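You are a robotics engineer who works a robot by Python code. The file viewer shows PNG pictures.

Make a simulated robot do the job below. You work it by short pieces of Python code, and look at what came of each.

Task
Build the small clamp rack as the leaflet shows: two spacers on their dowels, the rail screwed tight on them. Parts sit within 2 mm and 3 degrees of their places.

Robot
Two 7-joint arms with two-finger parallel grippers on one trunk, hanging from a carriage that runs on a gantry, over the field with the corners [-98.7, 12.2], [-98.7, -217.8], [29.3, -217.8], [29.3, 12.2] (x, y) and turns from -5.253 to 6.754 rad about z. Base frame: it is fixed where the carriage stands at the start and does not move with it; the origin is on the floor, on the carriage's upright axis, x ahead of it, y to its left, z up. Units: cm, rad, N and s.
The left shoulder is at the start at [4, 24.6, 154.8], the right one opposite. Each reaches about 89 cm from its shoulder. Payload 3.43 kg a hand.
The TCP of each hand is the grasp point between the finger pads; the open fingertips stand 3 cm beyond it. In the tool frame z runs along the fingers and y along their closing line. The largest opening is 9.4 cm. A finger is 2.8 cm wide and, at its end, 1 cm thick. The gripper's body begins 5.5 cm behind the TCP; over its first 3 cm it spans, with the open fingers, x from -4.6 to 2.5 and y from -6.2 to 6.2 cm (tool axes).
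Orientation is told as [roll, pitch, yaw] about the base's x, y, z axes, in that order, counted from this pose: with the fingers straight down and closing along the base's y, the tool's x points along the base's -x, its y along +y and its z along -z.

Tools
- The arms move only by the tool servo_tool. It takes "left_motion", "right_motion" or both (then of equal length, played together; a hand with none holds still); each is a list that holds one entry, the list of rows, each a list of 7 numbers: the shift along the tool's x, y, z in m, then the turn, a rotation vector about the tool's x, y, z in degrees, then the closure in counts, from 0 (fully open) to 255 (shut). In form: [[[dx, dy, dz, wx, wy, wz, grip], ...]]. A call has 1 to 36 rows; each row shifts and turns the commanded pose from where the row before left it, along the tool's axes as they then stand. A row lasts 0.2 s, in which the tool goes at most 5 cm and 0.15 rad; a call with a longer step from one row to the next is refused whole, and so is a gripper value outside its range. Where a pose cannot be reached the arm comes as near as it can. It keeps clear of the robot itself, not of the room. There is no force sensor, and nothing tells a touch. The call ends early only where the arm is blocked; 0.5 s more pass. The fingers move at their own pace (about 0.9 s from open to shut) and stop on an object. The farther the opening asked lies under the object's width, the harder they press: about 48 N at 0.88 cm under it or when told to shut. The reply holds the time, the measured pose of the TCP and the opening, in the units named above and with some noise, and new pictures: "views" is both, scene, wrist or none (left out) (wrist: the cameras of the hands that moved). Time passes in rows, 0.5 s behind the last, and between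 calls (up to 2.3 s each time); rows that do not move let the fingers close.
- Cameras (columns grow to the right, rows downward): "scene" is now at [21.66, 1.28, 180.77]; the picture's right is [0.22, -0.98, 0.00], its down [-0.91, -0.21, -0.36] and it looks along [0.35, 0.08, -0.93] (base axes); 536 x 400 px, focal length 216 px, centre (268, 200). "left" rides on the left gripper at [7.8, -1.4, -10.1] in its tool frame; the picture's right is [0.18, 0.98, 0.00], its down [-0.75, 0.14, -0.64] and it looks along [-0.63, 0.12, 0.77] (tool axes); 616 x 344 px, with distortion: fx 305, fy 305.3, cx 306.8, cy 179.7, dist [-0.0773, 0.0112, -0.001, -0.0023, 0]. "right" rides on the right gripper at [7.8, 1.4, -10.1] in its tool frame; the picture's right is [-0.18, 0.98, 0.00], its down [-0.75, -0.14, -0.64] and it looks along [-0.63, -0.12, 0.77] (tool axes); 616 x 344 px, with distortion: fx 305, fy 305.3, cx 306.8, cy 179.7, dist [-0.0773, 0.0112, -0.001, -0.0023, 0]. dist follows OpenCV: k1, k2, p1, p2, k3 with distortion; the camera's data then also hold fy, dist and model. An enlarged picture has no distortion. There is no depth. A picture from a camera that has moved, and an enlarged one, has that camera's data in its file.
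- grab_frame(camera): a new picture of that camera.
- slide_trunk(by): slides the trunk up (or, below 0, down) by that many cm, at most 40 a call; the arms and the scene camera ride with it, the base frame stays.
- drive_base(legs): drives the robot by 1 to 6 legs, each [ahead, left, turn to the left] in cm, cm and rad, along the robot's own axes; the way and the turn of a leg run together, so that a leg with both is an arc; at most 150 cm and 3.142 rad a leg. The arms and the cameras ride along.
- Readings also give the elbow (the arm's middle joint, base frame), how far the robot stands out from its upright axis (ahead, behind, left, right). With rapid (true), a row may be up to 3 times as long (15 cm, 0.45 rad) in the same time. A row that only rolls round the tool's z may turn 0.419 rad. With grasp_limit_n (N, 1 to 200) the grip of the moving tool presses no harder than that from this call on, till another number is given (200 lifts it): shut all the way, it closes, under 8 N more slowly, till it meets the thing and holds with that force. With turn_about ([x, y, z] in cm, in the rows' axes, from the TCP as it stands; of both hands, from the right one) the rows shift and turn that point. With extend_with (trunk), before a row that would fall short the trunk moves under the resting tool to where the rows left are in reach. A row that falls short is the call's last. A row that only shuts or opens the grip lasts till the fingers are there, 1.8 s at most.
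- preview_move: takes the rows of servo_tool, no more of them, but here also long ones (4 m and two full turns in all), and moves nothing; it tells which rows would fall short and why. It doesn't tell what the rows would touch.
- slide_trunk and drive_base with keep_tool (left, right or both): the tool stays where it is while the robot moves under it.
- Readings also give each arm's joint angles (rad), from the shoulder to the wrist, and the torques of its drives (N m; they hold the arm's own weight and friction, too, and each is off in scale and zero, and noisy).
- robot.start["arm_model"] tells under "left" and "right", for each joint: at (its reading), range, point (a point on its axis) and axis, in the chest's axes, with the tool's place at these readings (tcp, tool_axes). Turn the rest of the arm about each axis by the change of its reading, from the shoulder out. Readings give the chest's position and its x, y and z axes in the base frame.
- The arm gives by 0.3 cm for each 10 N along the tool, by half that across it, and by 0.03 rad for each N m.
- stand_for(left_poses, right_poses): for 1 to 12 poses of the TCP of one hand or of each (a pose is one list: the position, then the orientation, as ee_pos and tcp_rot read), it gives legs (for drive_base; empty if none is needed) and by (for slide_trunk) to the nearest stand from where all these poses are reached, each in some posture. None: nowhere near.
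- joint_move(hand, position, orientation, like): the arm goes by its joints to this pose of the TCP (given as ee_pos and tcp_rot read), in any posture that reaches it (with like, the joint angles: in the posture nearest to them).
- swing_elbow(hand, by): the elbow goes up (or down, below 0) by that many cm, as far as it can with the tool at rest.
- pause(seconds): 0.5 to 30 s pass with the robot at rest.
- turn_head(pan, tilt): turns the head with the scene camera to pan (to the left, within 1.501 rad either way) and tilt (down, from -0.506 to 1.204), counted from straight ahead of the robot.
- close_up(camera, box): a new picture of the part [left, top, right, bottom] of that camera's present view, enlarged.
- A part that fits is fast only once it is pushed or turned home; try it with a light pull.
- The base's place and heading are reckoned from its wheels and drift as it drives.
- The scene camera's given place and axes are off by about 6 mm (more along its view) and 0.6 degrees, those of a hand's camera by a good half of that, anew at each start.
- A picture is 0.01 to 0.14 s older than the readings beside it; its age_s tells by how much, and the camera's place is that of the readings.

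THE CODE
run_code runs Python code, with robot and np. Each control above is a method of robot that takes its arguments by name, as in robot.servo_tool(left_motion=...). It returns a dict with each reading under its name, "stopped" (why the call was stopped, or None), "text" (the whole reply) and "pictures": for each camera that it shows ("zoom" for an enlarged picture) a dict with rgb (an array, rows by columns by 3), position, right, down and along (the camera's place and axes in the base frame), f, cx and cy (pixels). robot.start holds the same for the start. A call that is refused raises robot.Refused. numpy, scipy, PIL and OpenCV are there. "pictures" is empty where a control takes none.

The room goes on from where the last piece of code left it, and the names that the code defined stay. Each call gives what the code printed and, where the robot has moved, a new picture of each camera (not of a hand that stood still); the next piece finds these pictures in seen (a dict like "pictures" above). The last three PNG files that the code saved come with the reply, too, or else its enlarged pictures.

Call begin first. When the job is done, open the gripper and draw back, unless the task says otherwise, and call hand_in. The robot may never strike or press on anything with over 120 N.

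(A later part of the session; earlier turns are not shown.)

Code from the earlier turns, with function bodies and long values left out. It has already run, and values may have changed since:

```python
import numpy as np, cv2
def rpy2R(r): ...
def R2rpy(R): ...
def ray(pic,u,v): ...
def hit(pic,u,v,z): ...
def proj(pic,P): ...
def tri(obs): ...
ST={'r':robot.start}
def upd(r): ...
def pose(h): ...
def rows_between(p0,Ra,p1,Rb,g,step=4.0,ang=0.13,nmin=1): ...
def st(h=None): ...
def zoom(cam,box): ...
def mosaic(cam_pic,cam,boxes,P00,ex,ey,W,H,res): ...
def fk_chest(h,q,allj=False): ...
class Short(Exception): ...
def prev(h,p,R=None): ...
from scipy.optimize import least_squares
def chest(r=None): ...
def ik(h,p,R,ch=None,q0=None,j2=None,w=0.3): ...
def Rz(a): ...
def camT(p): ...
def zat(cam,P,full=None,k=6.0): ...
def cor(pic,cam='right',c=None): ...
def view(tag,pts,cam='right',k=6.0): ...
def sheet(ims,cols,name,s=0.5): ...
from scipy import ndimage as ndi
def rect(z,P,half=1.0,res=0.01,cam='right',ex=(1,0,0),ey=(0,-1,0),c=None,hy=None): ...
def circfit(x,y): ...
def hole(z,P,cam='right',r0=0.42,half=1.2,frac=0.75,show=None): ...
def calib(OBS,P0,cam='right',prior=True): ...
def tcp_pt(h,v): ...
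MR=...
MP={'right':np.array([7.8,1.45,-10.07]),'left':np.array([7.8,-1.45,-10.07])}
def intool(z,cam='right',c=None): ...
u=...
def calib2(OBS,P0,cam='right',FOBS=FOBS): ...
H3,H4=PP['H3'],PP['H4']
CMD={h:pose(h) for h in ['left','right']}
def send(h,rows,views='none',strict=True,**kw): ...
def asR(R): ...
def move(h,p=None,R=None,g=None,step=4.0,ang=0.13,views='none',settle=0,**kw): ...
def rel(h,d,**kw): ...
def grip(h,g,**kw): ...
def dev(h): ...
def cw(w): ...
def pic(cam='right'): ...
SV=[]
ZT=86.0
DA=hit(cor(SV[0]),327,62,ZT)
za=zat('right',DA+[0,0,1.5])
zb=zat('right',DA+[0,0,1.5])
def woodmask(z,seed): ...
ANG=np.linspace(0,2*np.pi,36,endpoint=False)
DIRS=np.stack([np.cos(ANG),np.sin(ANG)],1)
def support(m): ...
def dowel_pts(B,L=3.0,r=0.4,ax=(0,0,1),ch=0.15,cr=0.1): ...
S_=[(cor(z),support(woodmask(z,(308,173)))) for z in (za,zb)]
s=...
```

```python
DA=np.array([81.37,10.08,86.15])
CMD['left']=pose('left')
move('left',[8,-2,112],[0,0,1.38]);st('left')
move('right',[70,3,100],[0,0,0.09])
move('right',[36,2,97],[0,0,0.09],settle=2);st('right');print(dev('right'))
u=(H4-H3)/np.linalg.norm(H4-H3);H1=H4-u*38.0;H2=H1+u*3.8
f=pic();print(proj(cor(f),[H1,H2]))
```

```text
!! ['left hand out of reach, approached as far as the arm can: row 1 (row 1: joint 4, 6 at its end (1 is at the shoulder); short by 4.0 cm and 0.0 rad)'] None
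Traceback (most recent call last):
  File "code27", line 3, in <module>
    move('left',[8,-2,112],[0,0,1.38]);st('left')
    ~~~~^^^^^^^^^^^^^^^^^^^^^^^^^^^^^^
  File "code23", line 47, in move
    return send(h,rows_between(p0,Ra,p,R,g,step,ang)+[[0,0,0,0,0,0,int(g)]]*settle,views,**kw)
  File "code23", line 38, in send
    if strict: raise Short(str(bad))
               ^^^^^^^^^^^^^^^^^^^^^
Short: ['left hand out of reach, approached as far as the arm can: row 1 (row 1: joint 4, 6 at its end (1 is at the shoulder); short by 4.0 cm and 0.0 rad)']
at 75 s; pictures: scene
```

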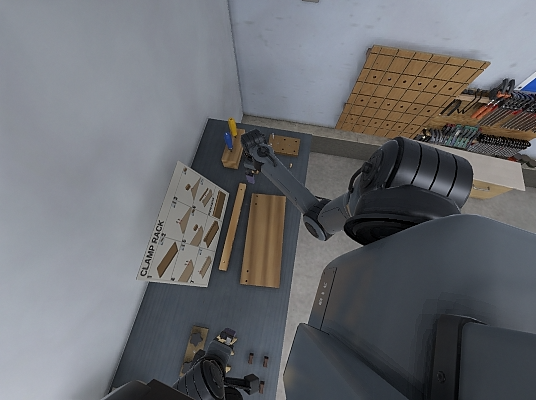

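```python
move('left',[17,3,110],[0,0,1.38]);move('left',[6,2,108],[0,0,1.38]);st('left')
move('right',[70,3,100],[0,0,0.09])
move('right',[36,2,97],[0,0,0.09],settle=2);st('right');print(dev('right'))
u=(H4-H3)/np.linalg.norm(H4-H3);H1=H4-u*38.0;H2=H1+u*3.8
f=pic();print(proj(cor(f),[H1,H2]))
```

```text
left [6.01, 1.94, 108.09] [-0.004, 0.001, 1.38] w 9.38 q [-0.731, -0.07, 0.072, 2.382, 0.002, -1.648, -0.101] tq [-3.17, -0.87, -0.22, 7.01, -0.1, 0.16, -0.04] el [2.96, -34.21, 127.39]
t 76.8 base [27.69, -22.7, 1.381] chest [27.95, -22.4, 154.74]
right [35.84, 2.26, 96.92] [-0.002, 0.002, 0.088] w 9.4 q [-0.14, 0.035, -0.909, 1.651, 1.204, -1.478, 0.997] tq [4.85, -7.89, 0.94, 9.85, -0.11, 0.25, -0.08] el [51.01, -25.77, 120.92]
t 81.9 base [27.69, -22.7, 1.381] chest [27.94, -22.41, 154.75]
(array([-0.16,  0.26, -0.08]), array([-0.002,  0.002, -0.002]))
[[304.268  82.629]
 [314.264 132.247]]
at 82 s; pictures: scene, right, left
```

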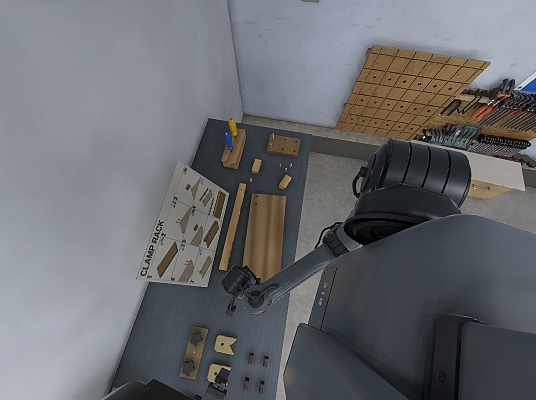

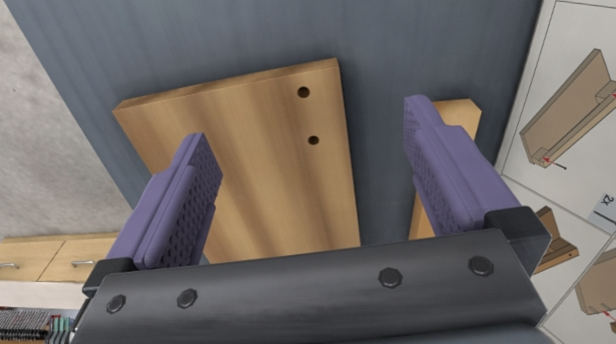

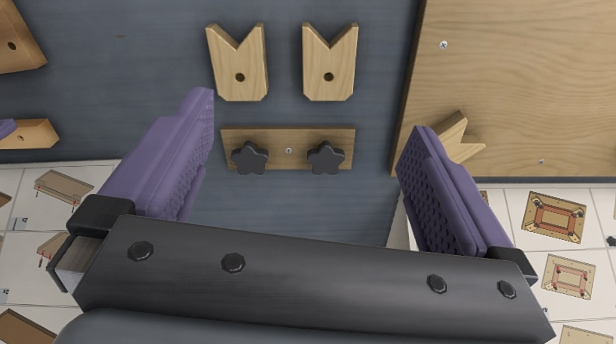

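```python
ZB=87.81
H1=hit(cor(f),303,92,ZB);H2=hit(cor(f),313.5,140,ZB)
z1=zat('right',H1,f);z2=zat('right',H2,f)
H1,uv,r,e=hole(z1,H1);print(H1,r);H2,uv,r,e=hole(z2,H2);print(H2,r,np.linalg.norm(H2-H1),np.linalg.norm(H4-H1),np.arctan2(*(H4-H1)[1::-1]))
move('right',[41,2,95],[0,0,0.09],settle=2);f2=pic();z3=zat('right',H1,f2);z4=zat('right',H2,f2)
print(hole(z3,H1)[0],hole(z4,H2)[0])
sheet([z['rgb'] for z in (z1,z2,z3,z4)],2,'a.png',1)
```

```text
[36.121  1.99  87.81 ] 0.3957399173959011
[39.911  2.31  87.81 ] 0.39961455689291236 3.8030825961942574 37.45416813097554 0.09021511165842813
[36.224  2.179 87.81 ] [40.009  2.493 87.81 ]
at 83 s; pictures: scene, right, a.png
```

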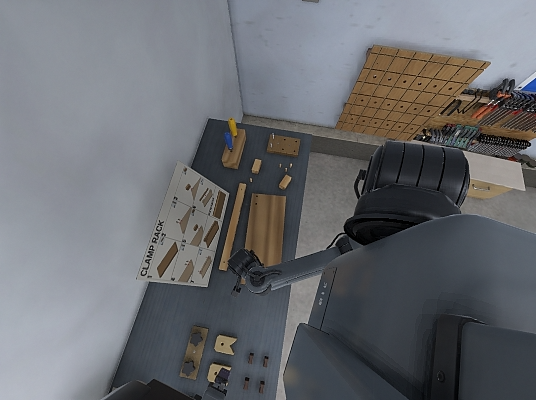

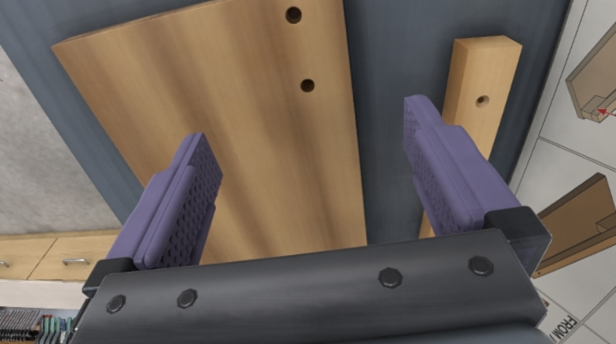

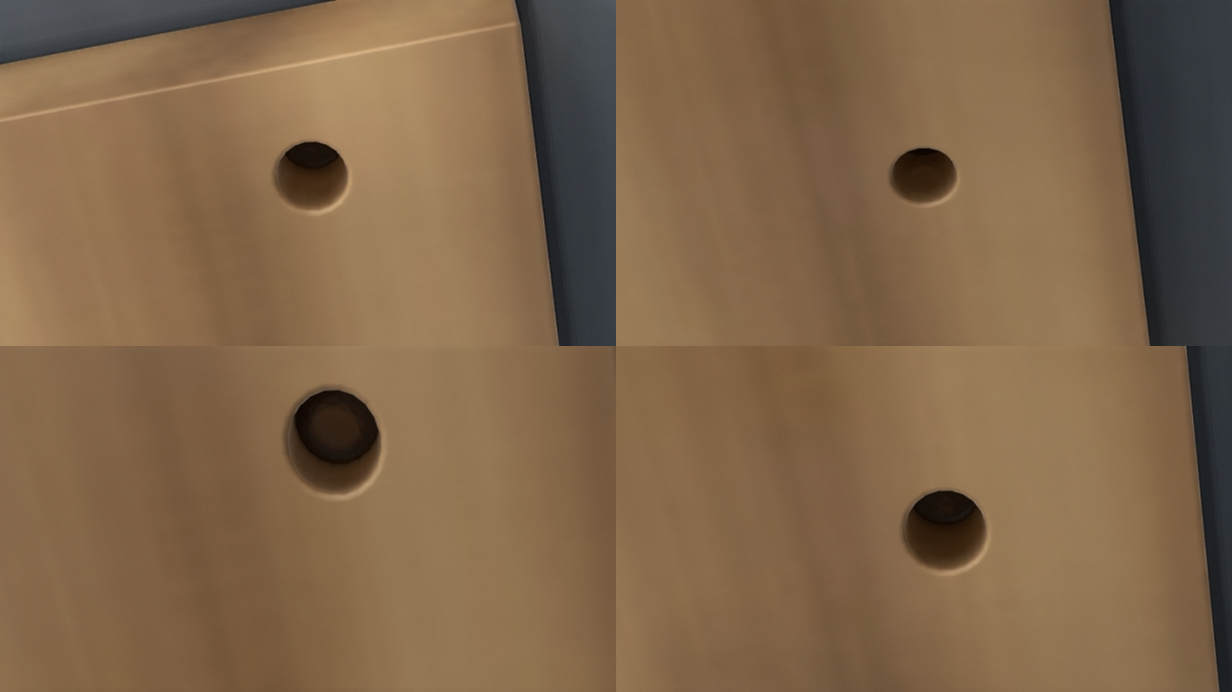

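```python
BY=0.089
ux=np.array([np.cos(BY),np.sin(BY),0]);uy=np.array([-np.sin(BY),np.cos(BY),0]);uz=np.array([0,0,1.])
def onplane(z,u,v,P,n):
    o,d=ray(z,u,v);return o+d*((np.array(P)-o)@n)/(d@n)
h=hole(z1,H1)[0];print('depth',ZB-onplane(cor(z1),313,168,h+0.4*ux,ux)[2])
h=hole(z4,H2)[0];print('depth',ZB-onplane(cor(z4),329,177,h+0.4*ux,ux)[2])
e=hit(cor(z1),258,72,ZB);print('thick',ZB-onplane(cor(z1),254,15,e,ux)[2],(H1-e)@ux,(hit(cor(z1),535,173,ZB)-H1)@uy)
H1=np.array([36.17,2.08,ZB]);H2=H1+3.8*ux
move('right',[60,6,100],[0,0,BY],g=cw(2.6))
move('right',DA+[0,0,9.5],[0,0,BY],settle=2);print(dev('right'));st('right')
za=zat('right',DA+[0,0,1.5])
```

```text
depth 1.0826671712917886
depth 1.1290206193512518
thick 1.803459527546508 1.2402384972593974 2.4737909585397198
(array([-0.07,  0.4 ,  0.15]), array([-0.004,  0.002,  0.001]))
right [81.3, 10.48, 95.8] [-0.004, 0.002, 0.09] w 2.64 q [0.199, 0.031, 0.489, 1.265, 0.522, -1.44, 0.288] tq [16.08, 6.5, 0.19, 10.38, 0.1, 0.21, -0.11] el [56.9, -14.48, 121.95]
t 86.3 base [27.68, -22.7, 1.381] chest [27.95, -22.4, 154.75]
at 86 s; pictures: scene, right, 176_zoom.png
```

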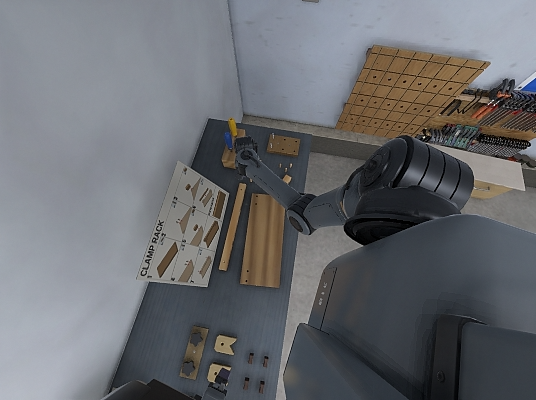

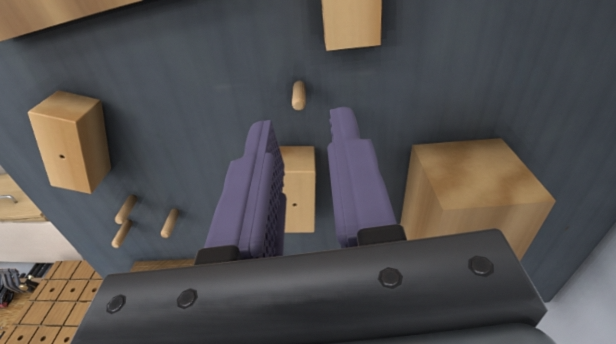

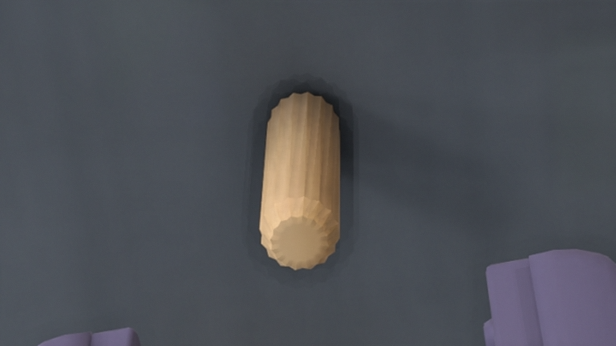

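```python
def toolof(z,cam='right'):
    Rc,pc=camT(z);R=Rc@MR[cam].T;return pc-R@MP[cam],R
def fitdowel(z,B0,free=False,zfix=None):
    zc=cor(z);su=support(woodmask(z,proj(zc,np.array(B0)+[0,0,1.2])))
    if free:
        s=least_squares(lambda x:(proj(zc,dowel_pts([x[0],x[1],86.0],x[2],x[3],ch=x[4],cr=x[5]))@DIRS.T).max(0)-su,[*B0[:2],3,0.4,0.2,0.12],loss='soft_l1');return s.x,np.abs(s.fun).mean()
    if zfix is not None:
        s=least_squares(lambda x:(proj(zc,dowel_pts([x[0],x[1],zfix],**DW))@DIRS.T).max(0)-su,B0[:2],loss='soft_l1');return np.r_[s.x,zfix],np.abs(s.fun).mean()
    s=least_squares(lambda x:(proj(zc,dowel_pts(x,**DW))@DIRS.T).max(0)-su,B0,loss='soft_l1');return s.x,np.abs(s.fun).mean()
for z in (za,zb): print(fitdowel(z,DA,True))
DW=dict(L=3.0,r=0.395,ch=0.2,cr=0.12)
for z in (za,zb): print(fitdowel(z,DA),fitdowel(z,DA,zfix=86.0))
B,e=fitdowel(za,DA,zfix=86.0);p,R=toolof(za);print(B-p,p-CMD['right'][0])
d=B-p;rel('right',[d[0],d[1],-3.0],settle=2)
za=zat('right',DA+[0,0,1.5],k=5);B,e=fitdowel(za,DA,zfix=86.0);p,R=toolof(za);print(B,e,B-p,p-CMD['right'][0],fitdowel(za,DA),fitdowel(za,DA,True),dev('right'))
```

```text
(array([81.465,  9.997,  2.934,  0.399,  0.166,  0.12 ]), np.float64(0.26245148612810254))
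(array([81.327, 10.114,  3.067,  0.394,  0.222,  0.12 ]), np.float64(0.3890074221650719))
(array([81.419, 10.004, 86.069]), np.float64(0.2699916705847651)) (array([81.45 ,  9.999, 86.   ]), np.float64(0.35895439850309974))
(array([81.316, 10.077, 86.113]), np.float64(0.3937092498469135)) (array([81.331, 10.131, 86.   ]), np.float64(0.4955321076491146))
[ 0.022 -0.429 -9.8  ] [0.058 0.349 0.15 ]
[81.369 10.115 86.   ] 0.28009085518683424 [ 0.022  0.077 -6.704] [-0.045  0.388  0.054] (array([81.358, 10.116, 86.02 ]), np.float64(0.2768621777951734)) (array([81.421, 10.11 ,  2.795,  0.398,  0.092,  0.044]), np.float64(0.2278810335364932)) (array([-0.202,  0.219, -0.01 ]), array([-0.004,  0.002,  0.001]))
at 87 s; pictures: scene, right, 180_zoom.png
```

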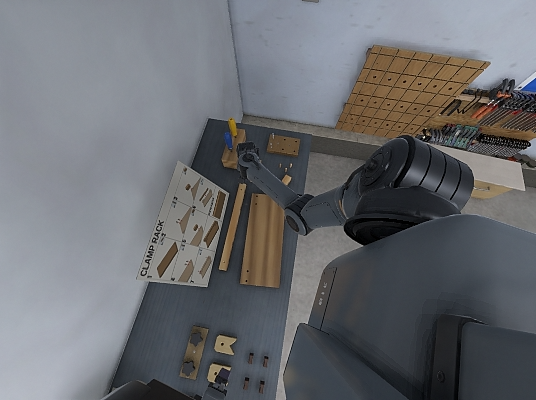

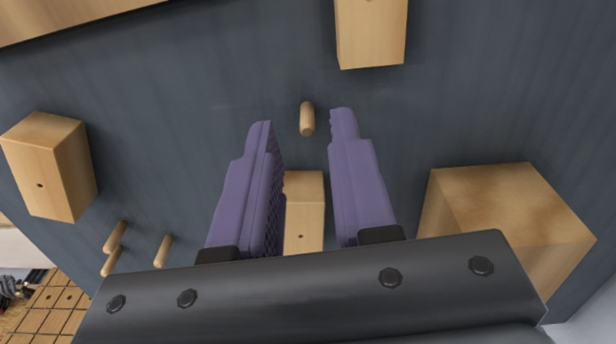

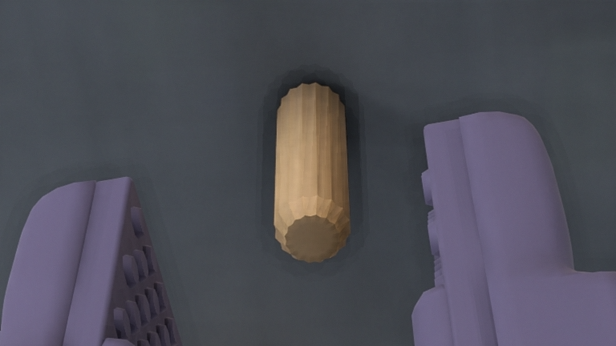

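```python
rel('right',[0.0,0.07,-2.1],settle=2)
za=zat('right',DA+[0,0,1.5],k=5);B,e=fitdowel(za,DA,zfix=86.0);p,R=toolof(za);print(B,e,R.T@(B-p),p-CMD['right'][0],dev('right'));B2,e=fitdowel(za,DA);print(R.T@(B2-p),e)
r=grip('right',255,grasp_limit_n=12);print(r['right_grip_width'])
r=grip('right',255,grasp_limit_n=200);print(r['right_grip_width'])
zb=zat('right',DA+[0,0,1.5],k=5)
rel('right',[0,0,5],settle=1);st('right')
zc=zat('right',tcp_pt('right',[0,0,3.2]),k=5)
sheet([z['rgb'] for z in (za,zb,zc)],2,'a.png',1)
```

```text
[81.327 10.102 86.   ] 0.8977088146914328 [-0.077  0.049  4.632] [-0.126  0.33   0.083] (array([-0.142,  0.339, -0.01 ]), array([-0.004,  0.002,  0.001]))
[-0.034  0.058  4.56 ] 0.7624920825221964
0.61
0.61
right [81.31, 9.98, 95.56] [-0.002, 0.002, 0.09] w 0.61 q [0.19, 0.028, 0.496, 1.274, 0.527, -1.438, 0.276] tq [16.87, 7.43, 0.7, 9.85, -0.05, 0.21, -0.05] el [56.97, -14.52, 122.41]
t 91.2 base [27.68, -22.7, 1.381] chest [27.94, -22.41, 154.74]
at 91 s; pictures: scene, right, a.png
```

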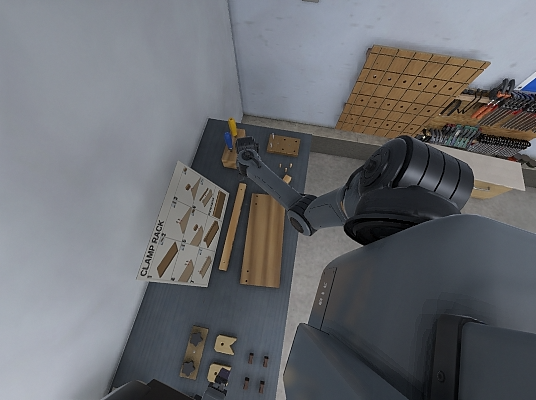

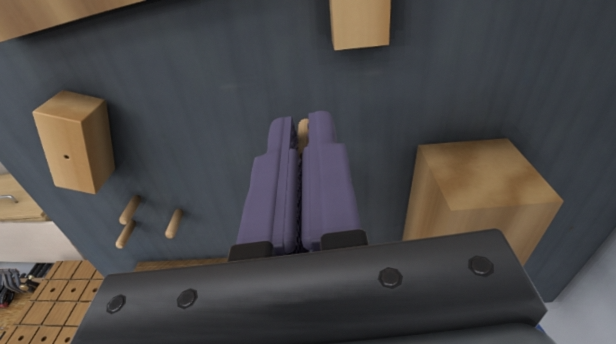

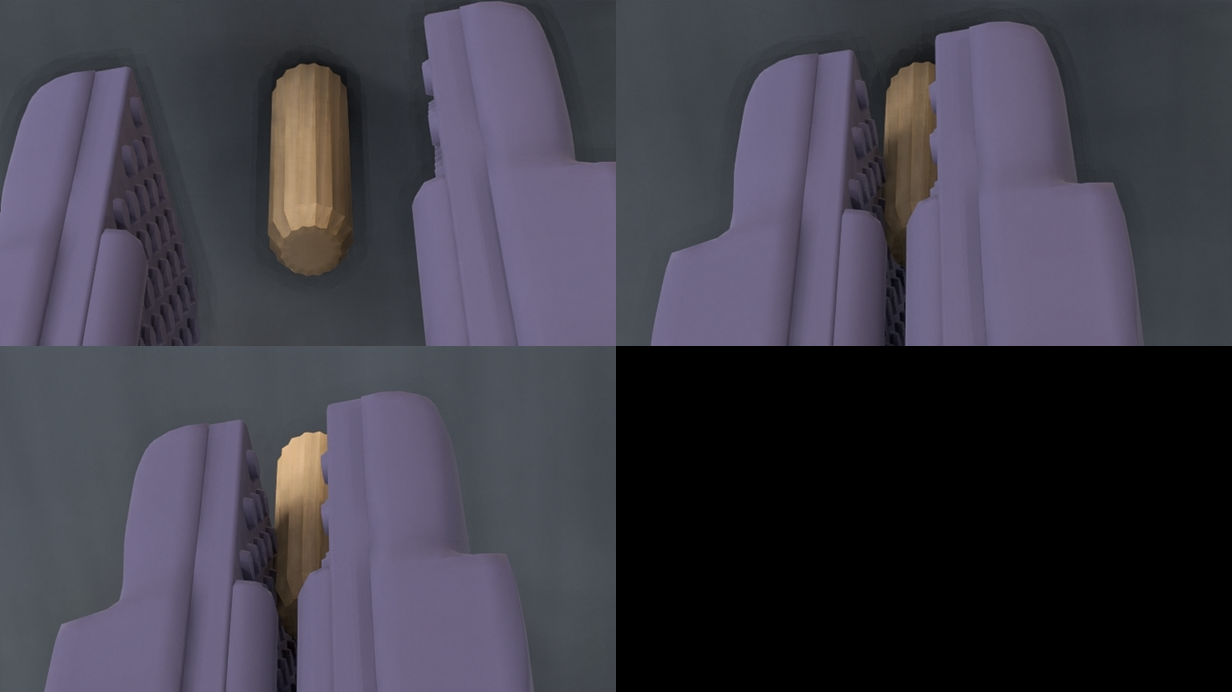

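```python
def heldtip(z,T0):
    zt=intool(z);T0=np.array(T0,float);su=support(woodmask(z,proj(zt,T0-[0,0,0.6])))
    k=(ANG>=np.radians(179))&(ANG<=np.radians(281))
    s=least_squares(lambda x:((proj(zt,dowel_pts([x[0],x[1],T0[2]],ax=(0,0,-1),**DW))@DIRS.T).max(0)-su)[k],T0[:2],loss='soft_l1')
    return np.r_[s.x,T0[2]],np.abs(s.fun).mean()
TIP,e=heldtip(zc,[-0.05,0,4.6]);print(TIP,e,heldtip(zb,[-0.05,0,4.6]))
move('right',[60,5,97],[0,0,BY])
move('right',H1+[0,0,4.6+4],[0,0,BY]);rel('right',[0,0,-1.8],settle=2)
def holeoff(H,TIP,show=None,k=6.0):
    z=zat('right',H,k=k);Q,uv,r,e=hole(z,H,show=show);p,R=toolof(z);d=Q-(p+R@TIP)
    print('hole',Q,'r %.3f e %.4f'%(r,e),'off',d,'cam-cmd',p-CMD['right'][0],'dev',*dev('right'));return d,z
sh=[];d,z=holeoff(H1,TIP,sh);sheet([z['rgb']]+sh,2,'a.png',1)
```

```text
[-0.007  0.017  4.6  ] 0.3981223976981212 (array([-0.015,  0.018,  4.6  ]), np.float64(0.4089329270926045))
hole [36.23   2.012 87.81 ] r 0.398 e 0.0066 off [ 0.212 -0.306 -2.332] cam-cmd [-0.152  0.226  0.132] dev [-0.27  0.22 -0.02] [-0.002  0.003  0.001]
at 96 s; pictures: scene, right, a.png
```

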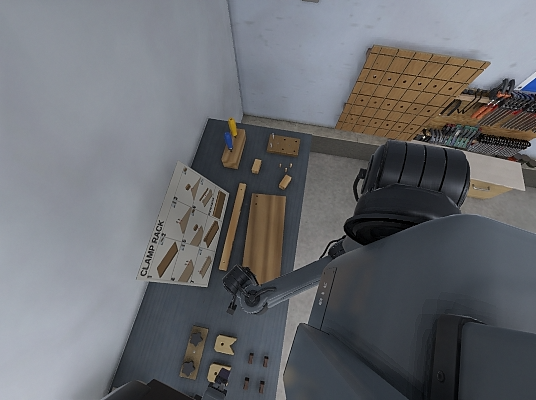

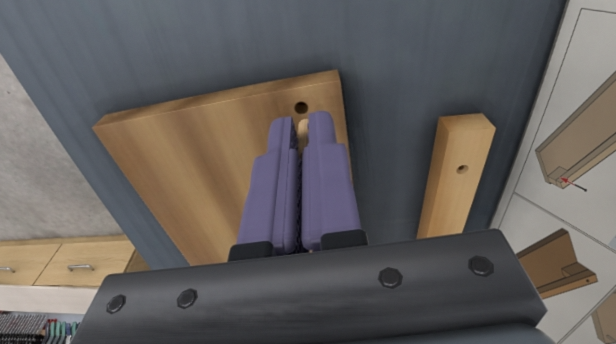

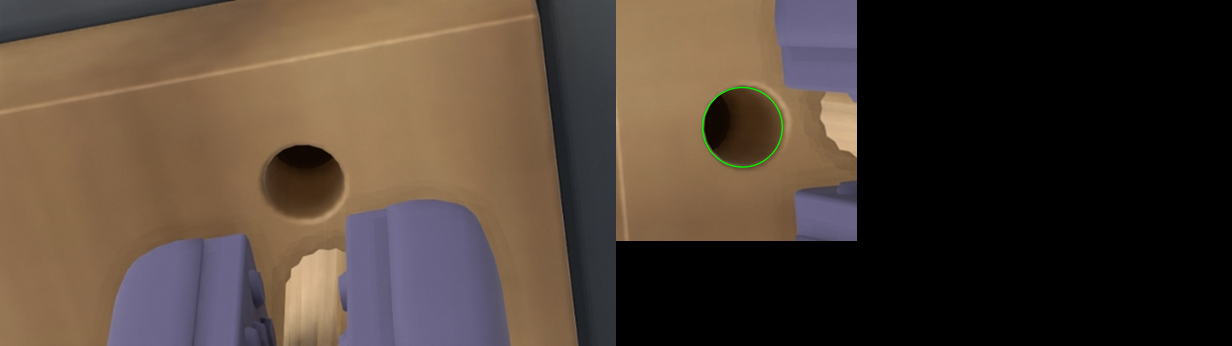

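```python
def holearc(z,P,cam='right',r0=0.398,a0=95,a1=265,half=1.2,show=None):
    im=rect(z,P,half,0.01,cam);g=ndi.gaussian_filter(im[...,0].astype(float),1.0);n=g.shape[0]//2
    bg=np.percentile(g,70);m=g<0.35*bg;lab,k=ndi.label(m)
    cx=cy=float(n)
    for it in range(3):
        xs=[];ys=[]
        for a in np.radians(np.linspace(a0,a1,60)):
            rr=np.arange(r0*40,r0*160,0.25);v=ndi.map_coordinates(g,[cy+rr*np.sin(a),cx+rr*np.cos(a)],order=1)
            b=np.median(v[-int(r0*80):]);i=np.where(v<0.7*b)[0]
            if len(i): xs.append(cx+rr[i[-1]]*np.cos(a));ys.append(cy+rr[i[-1]]*np.sin(a))
        xs=np.array(xs);ys=np.array(ys)
        s=least_squares(lambda c:np.hypot(xs-c[0],ys-c[1])-r0*100,[cx,cy],loss='cauchy',f_scale=0.7);cx,cy=s.x
    Q=np.array(P)+[(cx-n)*0.01,-(cy-n)*0.01,0]
    if show is not None:
        im=im.copy();cv2.circle(im,(int(cx*16),int(cy*16)),int(r0*1600),(0,255,0),1,cv2.LINE_AA,4);show.append(im)
    return Q,np.median(abs(s.fun))*0.01
def holeoff2(H,TIP,show=None,k=6.0,**kw):
    z=zat('right',H,k=k);Q,e=holearc(z,H,show=show,**kw);p,R=toolof(z);d=Q-(p+R@TIP)
    print('hole',Q,'e %.4f'%e,'off',d,'cam-cmd',p-CMD['right'][0],'dev',*dev('right'));return d,z
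print(holearc(z,H1))
rel('right',[d[0],d[1],-1.0],settle=2);sh=[];d,z=holeoff2(H1,TIP,sh);zs=[z]
rel('right',[d[0],d[1],-0.75],settle=2);d,z=holeoff2(H1,TIP,sh,a0=115,a1=245);zs.append(z)
sheet([zs[0]['rgb'],sh[0],zs[1]['rgb'],sh[1]],2,'a.png',1);st('right')
```

```text
(array([36.237,  2.022, 87.81 ]), np.float64(0.0012741456198696))
hole [36.148  2.108 87.81 ] e 0.0033 off [-0.018  0.205 -1.227] cam-cmd [-0.219  0.122  0.027] dev [-0.252  0.106  0.15 ] [-0.002  0.003  0.001]
hole [36.22  2.08 87.81] e 0.0014 off [-0.106 -0.091 -0.627] cam-cmd [-0.041  0.184  0.177] dev [-0.124  0.211  0.13 ] [-0.002  0.003  0.001]
right [36.24, 2.19, 92.99] [-0.002, 0.003, 0.09] w 0.61 q [-0.265, -0.122, -0.66, 1.545, 1.007, -1.269, 0.93] tq [3.26, -8.94, -1.27, 10.19, 0.07, 0.02, -0.13] el [45.8, -28.24, 121.88]
t 97.1 base [27.69, -22.7, 1.381] chest [27.95, -22.4, 154.75]
at 97 s; pictures: scene, right, a.png
```

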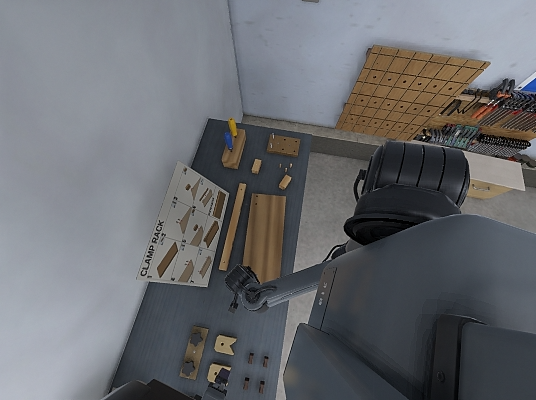

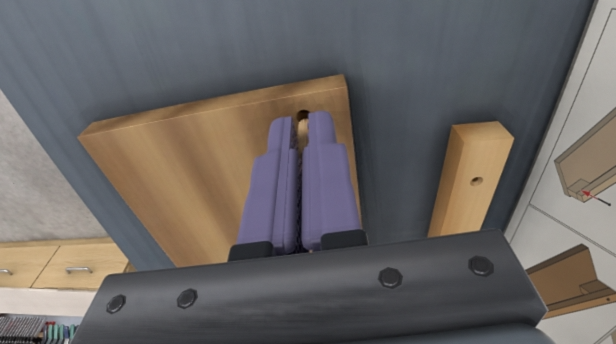

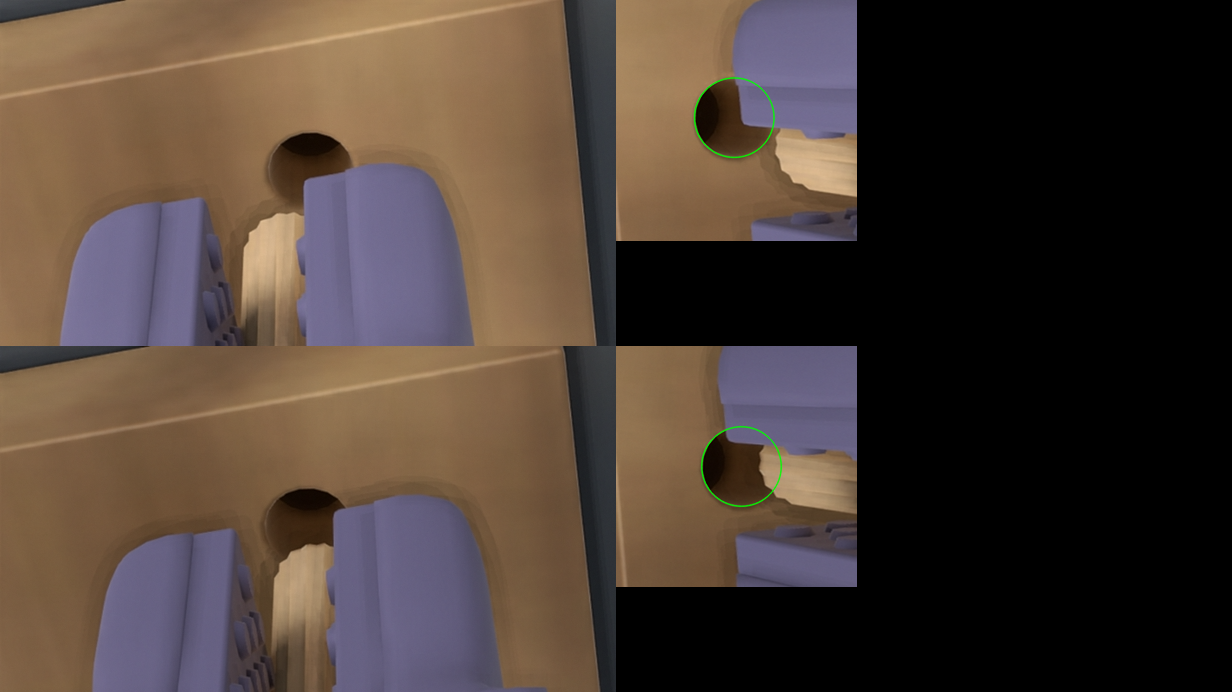

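```python
for i in range(4):
    c_=np.array([0.6*d[0],0.6*d[1],-0.06]);print('cmd',c_)
    rel('right',c_,settle=1);sh=[];d,z=holeoff2(H1,TIP,sh,a0=115,a1=235);print(ST['r']['right_joint angles'])
sheet([z['rgb']]+sh,2,'a.png',1)
```

```text
cmd [-0.064 -0.055 -0.06 ]
hole [36.247  2.051 87.81 ] e 0.0040 off [-0.024 -0.046 -0.424] cam-cmd [-0.031  0.164  0.034] dev [-0.12   0.176  0.11 ] [-0.002  0.003  0.001]
[-0.267, -0.126, -0.658, 1.541, 1.002, -1.264, 0.932]
cmd [-0.014 -0.028 -0.06 ]
hole [36.234  2.054 87.81 ] e 0.0041 off [-0.037 -0.056 -0.434] cam-cmd [-0.016  0.203  0.104] dev [-0.096  0.213  0.17 ] [-0.002  0.003  0.001]
[-0.267, -0.126, -0.658, 1.541, 1.002, -1.264, 0.932]
cmd [-0.022 -0.034 -0.06 ]
hole [36.134  2.05  87.81 ] e 0.0036 off [-0.088  0.056 -0.375] cam-cmd [-0.043  0.122  0.105] dev [0.026 0.097 0.24 ] [-0.002  0.003  0.001]
[-0.269, -0.124, -0.658, 1.545, 1.002, -1.262, 0.932]
cmd [-0.053  0.033 -0.06 ]
hole [36.182  2.227 87.81 ] e 0.0036 off [-0.026 -0.052 -0.333] cam-cmd [-0.004  0.377  0.123] dev [-0.111  0.274  0.2  ] [-0.002  0.003  0.001]
[-0.269, -0.129, -0.653, 1.538, 0.997, -1.258, 0.934]
at 99 s; pictures: scene, a.png
```

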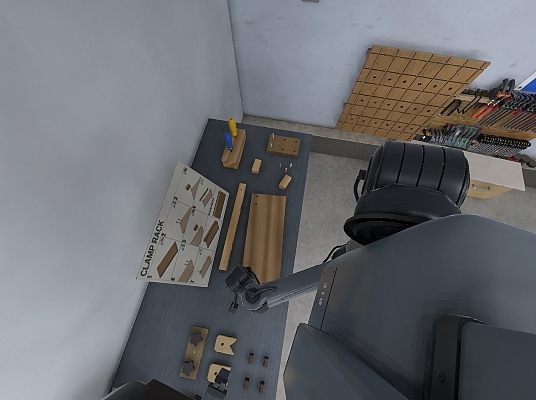

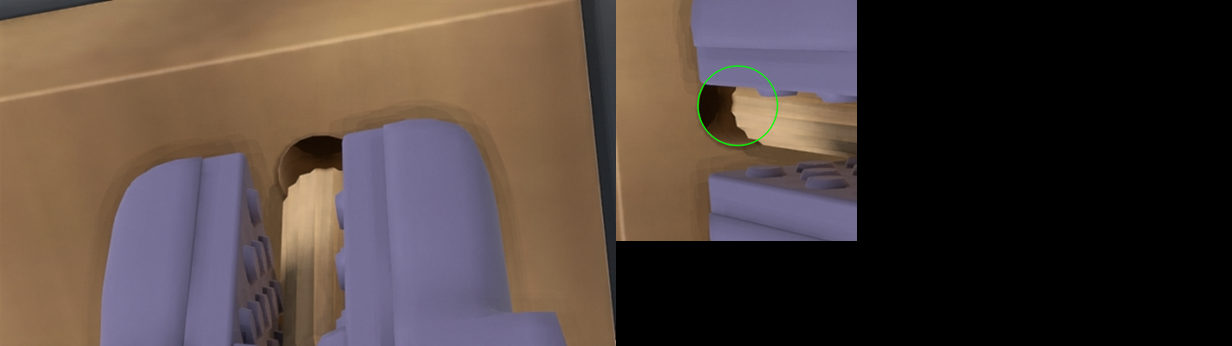

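```python
def lower(dz,H,TIP,n=1,zs=None,h='right',k=5):
    for i in range(n):
        rel(h,[0,0,-dz],step=0.3);z=zat(h,H,k=k);p,R=toolof(z,h)
        print('tipz-H %.2f'%((p+R@TIP)[2]-H[2]),'cam-cmd',p-CMD[h][0],'dev',*dev(h),ST['r'][h+'_joint torques'][:4])
        if zs is not None: zs.append(z)
zs=[];lower(0.45,H1,TIP,3,zs);sheet([z['rgb'] for z in zs],2,'a.png',1)
```

```text
tipz-H -0.23 cam-cmd [-0.08   0.077  0.009] dev [-0.161  0.194  0.05 ] [-0.002  0.003  0.001] [4.18, -9.5, -2.01, 9.75]
tipz-H -0.38 cam-cmd [-0.027  0.23   0.311] dev [-0.141  0.124  0.2  ] [-0.     0.003  0.001] [2.51, -8.54, -1.13, 8.41]
tipz-H -0.78 cam-cmd [-0.054  0.089  0.364] dev [-0.011  0.194  0.36 ] [-0.     0.002  0.   ] [0.46, -8.21, -1.34, 5.61]
at 101 s; pictures: scene, right, a.png
```

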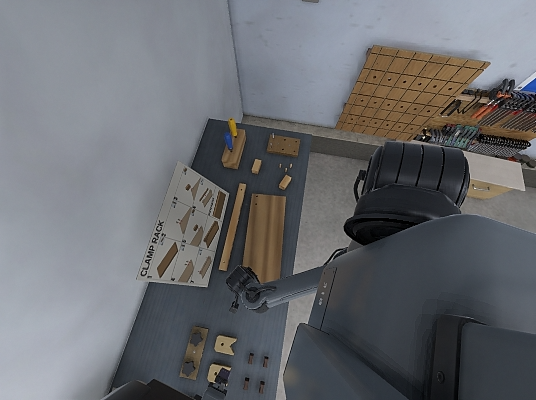

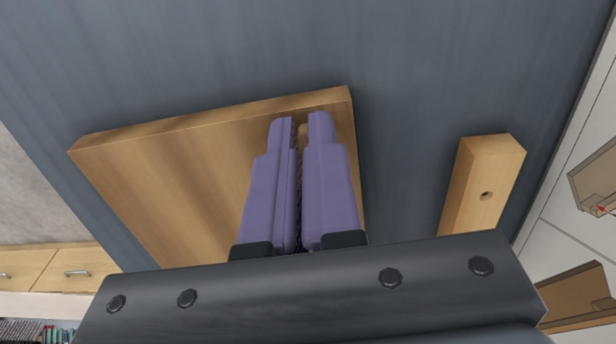

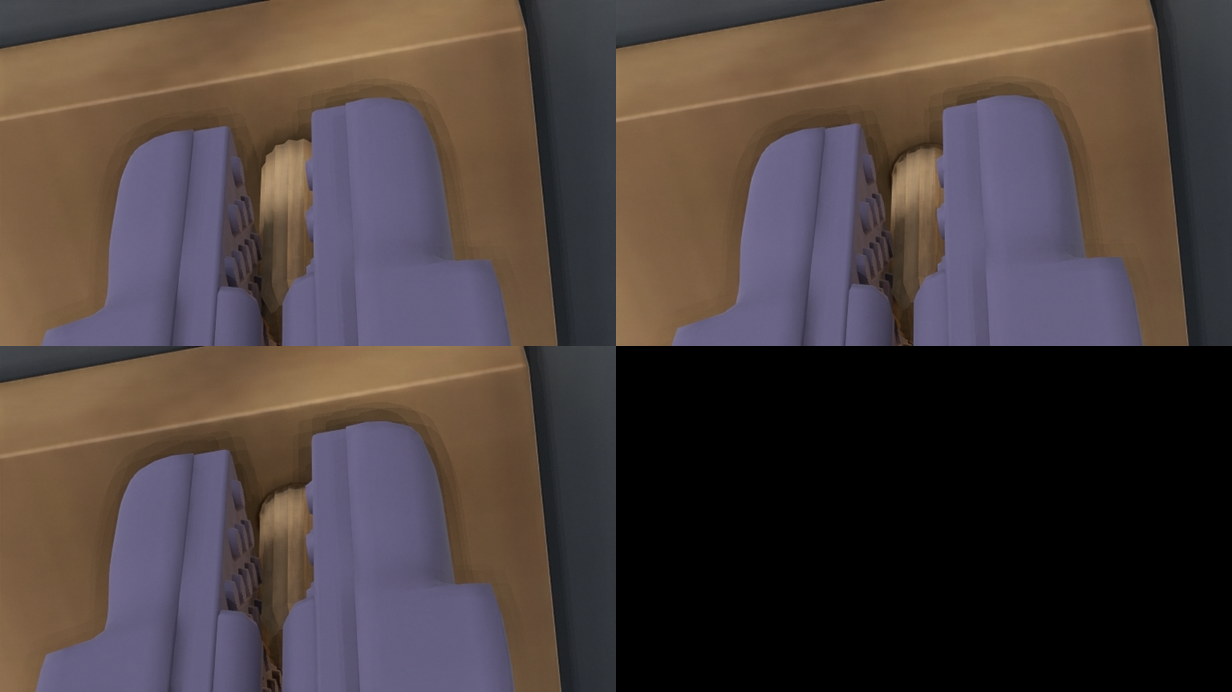

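```python
zs=[];lower(0.35,H1,TIP,4,zs);sheet([z['rgb'] for z in zs],2,'a.png',1)
```

```text
tipz-H -0.98 cam-cmd [-0.035  0.312  0.507] dev [-0.171  0.184  0.54 ] [ 0.001  0.002 -0.   ] [0.18, -6.88, -0.67, 4.26]
tipz-H -1.09 cam-cmd [-0.012  0.152  0.751] dev [-0.111  0.144  0.81 ] [-0.     0.002  0.   ] [1.16, -6.63, -0.63, 3.52]
tipz-H -1.54 cam-cmd [-0.159  0.215  0.653] dev [-0.061  0.124  0.69 ] [ 0.001  0.    -0.   ] [-0.64, -6.49, -0.54, 3.21]
tipz-H -1.61 cam-cmd [-0.115  0.184  0.928] dev [-0.061  0.164  0.79 ] [-0.     0.002  0.   ] [0.14, -4.4, 0.4, 1.22]
at 103 s; pictures: scene, right, a.png
```

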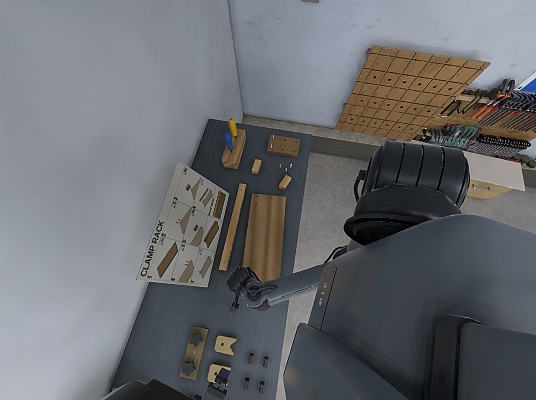

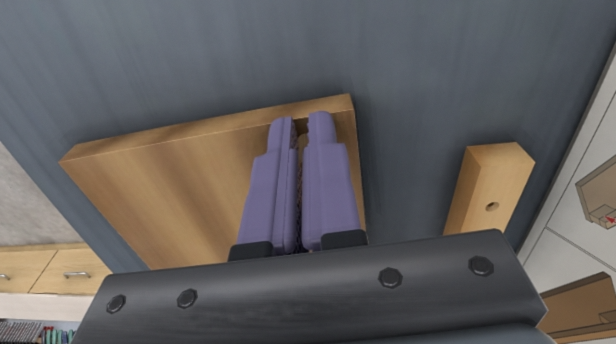

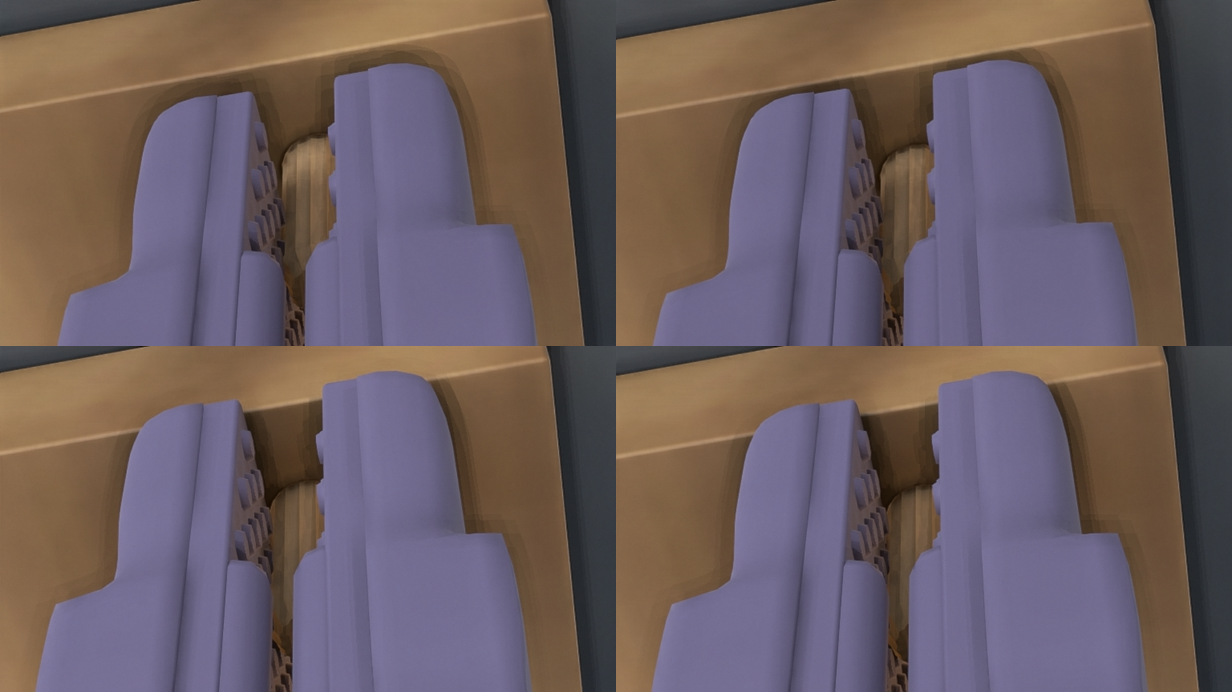

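```python
rel('right',[0,0,0.7]);grip('right',cw(2.6));rel('right',[0,0,4.0],settle=2)
z=zat('right',H1+[0,0,1.0]);print(dev('right'))
```

```text
(array([-0.061, -0.266,  0.09 ]), array([-0.001, -0.   ,  0.002]))
at 106 s; pictures: scene, right, 246_zoom.png
```

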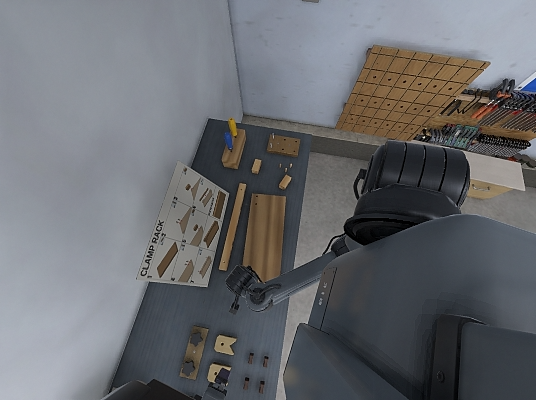

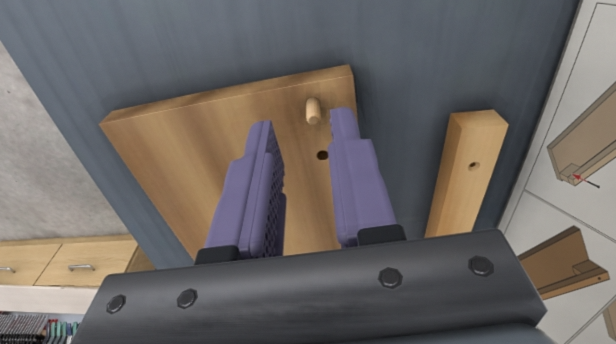

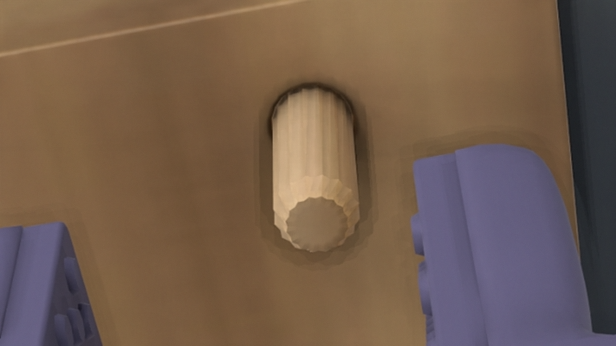

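```python
def protr(z,rim,top):
    zc=cor(z);c=hit(zc,*rim,ZB)+0.4*ux;return c,onplane(zc,*top,c,ux)[2]-ZB
c,h=protr(z,(312,87),(316,224));print(c,h);z_before=z
p,R=toolof(z);d=c-p;print(d)
rel('right',[d[0],d[1]-0.3,0],g=255);grip('right',255)
move('right',[*CMD['right'][0][:2],ZB+h+3.0+0.4],settle=1)
zs=[];lower(0.4,H1,np.array([0,0,3.0]),5,zs)
rel('right',[0,0,3.5]);grip('right',cw(2.6));z=zat('right',H1+[0,0,1.0])
sheet([z_before['rgb'],zs[0]['rgb'],zs[-1]['rgb'],z['rgb']],2,'a.png',1)
```

```text
[36.14   2.213 87.81 ] 1.9856303345164577
[-0.025  0.517 -6.772]
tipz-H 1.96 cam-cmd [ 0.007 -0.067 -0.03 ] dev [-0.156 -0.213  0.074] [-0.001 -0.     0.002] [4.2, -8.7, -1.17, 9.1]
tipz-H 2.01 cam-cmd [-0.028 -0.027  0.428] dev [-0.116  0.007  0.364] [-0.003  0.002  0.002] [5.01, -6.62, -1.05, 7.21]
tipz-H 1.84 cam-cmd [-0.045 -0.054  0.655] dev [-0.256 -0.053  0.704] [-0.007  0.     0.001] [3.41, -7.14, -0.7, 3.91]
tipz-H 1.79 cam-cmd [-0.048 -0.038  1.004] dev [-0.256 -0.043  1.054] [-0.007  0.001  0.001] [2.1, -5.15, 1.72, 1.49]
tipz-H 1.78 cam-cmd [-0.048 -0.042  1.395] dev [-0.256 -0.053  1.454] [-0.005  0.003  0.   ] [0.1, -3.6, 0.83, -2.18]
at 112 s; pictures: scene, right, a.png
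```

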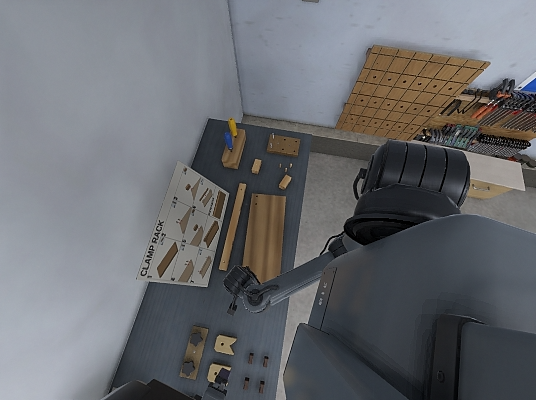

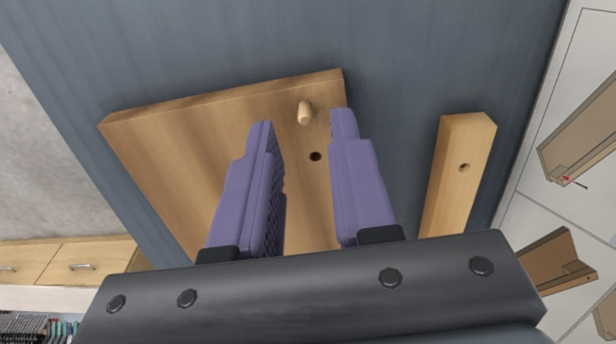

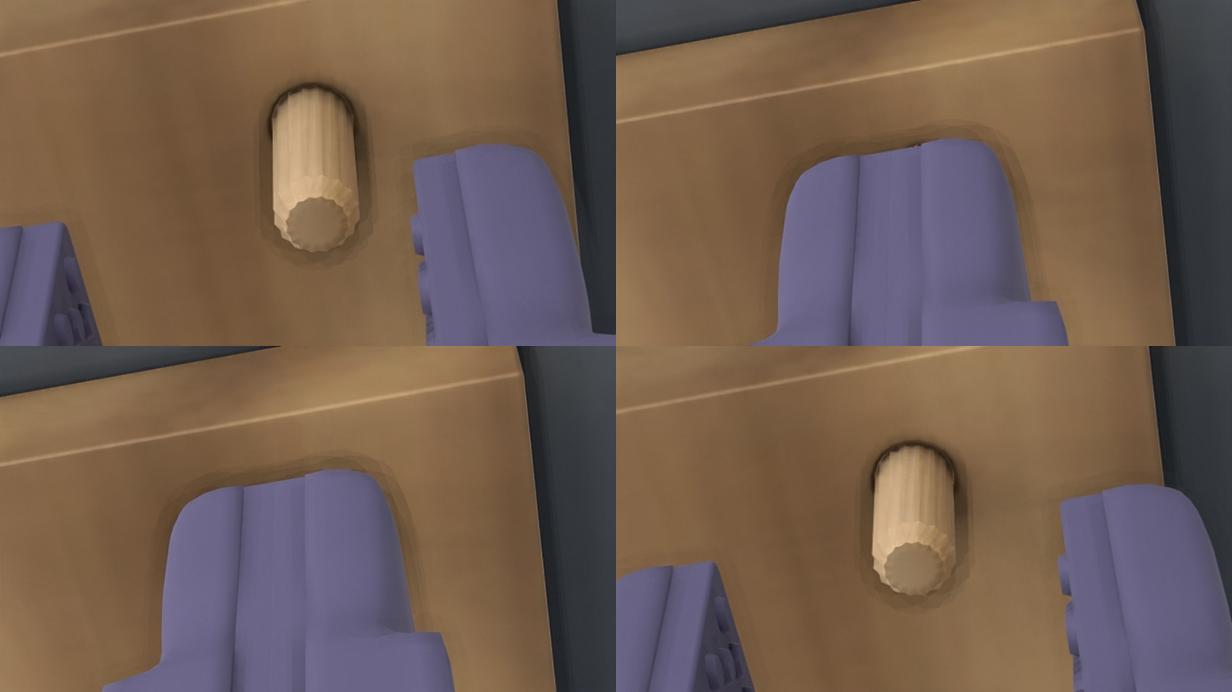

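```python
print(protr(z,(298,100),(297,222)))
def pick_dowel(D,zs):
    D=np.array([D[0],D[1],86.0])
    move('right',[*CMD['right'][0][:2],98],g=cw(2.1))
    move('right',D+[0,0,12],[0,0,BY]);rel('right',[0,0,-2.6],settle=1)
    for dz in (-2.6,None):
        z=zat('right',D+[0,0,1.5],k=5);B,e=fitdowel(z,D,zfix=86.0);p,R=toolof(z);d=B-p;print('dowel',B,'e %.2f'%e,'off',d);zs.append(z)
        assert e<1.5 and np.hypot(*d[:2])<(0.9 if dz else 0.4)
        D=B;k=0.8 if dz else 0.5
        rel('right',[k*d[0],k*d[1],dz or (d[2]+4.6)],settle=1)
    z=zat('right',D+[0,0,1.5],k=5);B,e=fitdowel(z,D,zfix=86.0);p,R=toolof(z);T=R.T@(B-p);print('in tool',T,e,'cmd z',CMD['right'][0][2]);zs.append(z)
    if abs(T[1])>0.13:
        rel('right',0.6*T[1]*R[:,1],settle=1)
        z=zat('right',D+[0,0,1.5],k=5);B,e=fitdowel(z,D,zfix=86.0);p,R=toolof(z);T=R.T@(B-p);print('in tool',T,e)
    grip('right',255,grasp_limit_n=12);r=grip('right',255,grasp_limit_n=200);print('w',r['right_grip_width']);assert 0.45<r['right_grip_width']<0.85
    rel('right',[0,0,6])
    z=zat('right',tcp_pt('right',[0,0,3.2]),k=5);zs.append(z)
    TIP,e=heldtip(z,[T[0],0,T[2]]);print('tip',TIP,e);return TIP
zs=[];TIP=pick_dowel((92.11,-2.52),zs);sheet([z['rgb'] for z in zs],2,'a.png',1)
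```

```text
(array([36.247,  2.067, 87.81 ]), np.float64(1.744980486436944))
dowel [92.014 -2.591 86.   ] e 0.42 off [-0.05  -0.092 -9.514]
dowel [92.024 -2.571 86.   ] e 0.32 off [-0.05  -0.211 -6.938]
in tool [0.152 0.019 4.5  ] 1.2280143349629762 cmd z 90.46229379673817
w 0.61
tip [0.098 0.021 4.5  ] 0.5232099128957437
at 122 s; pictures: scene, right, a.png
```

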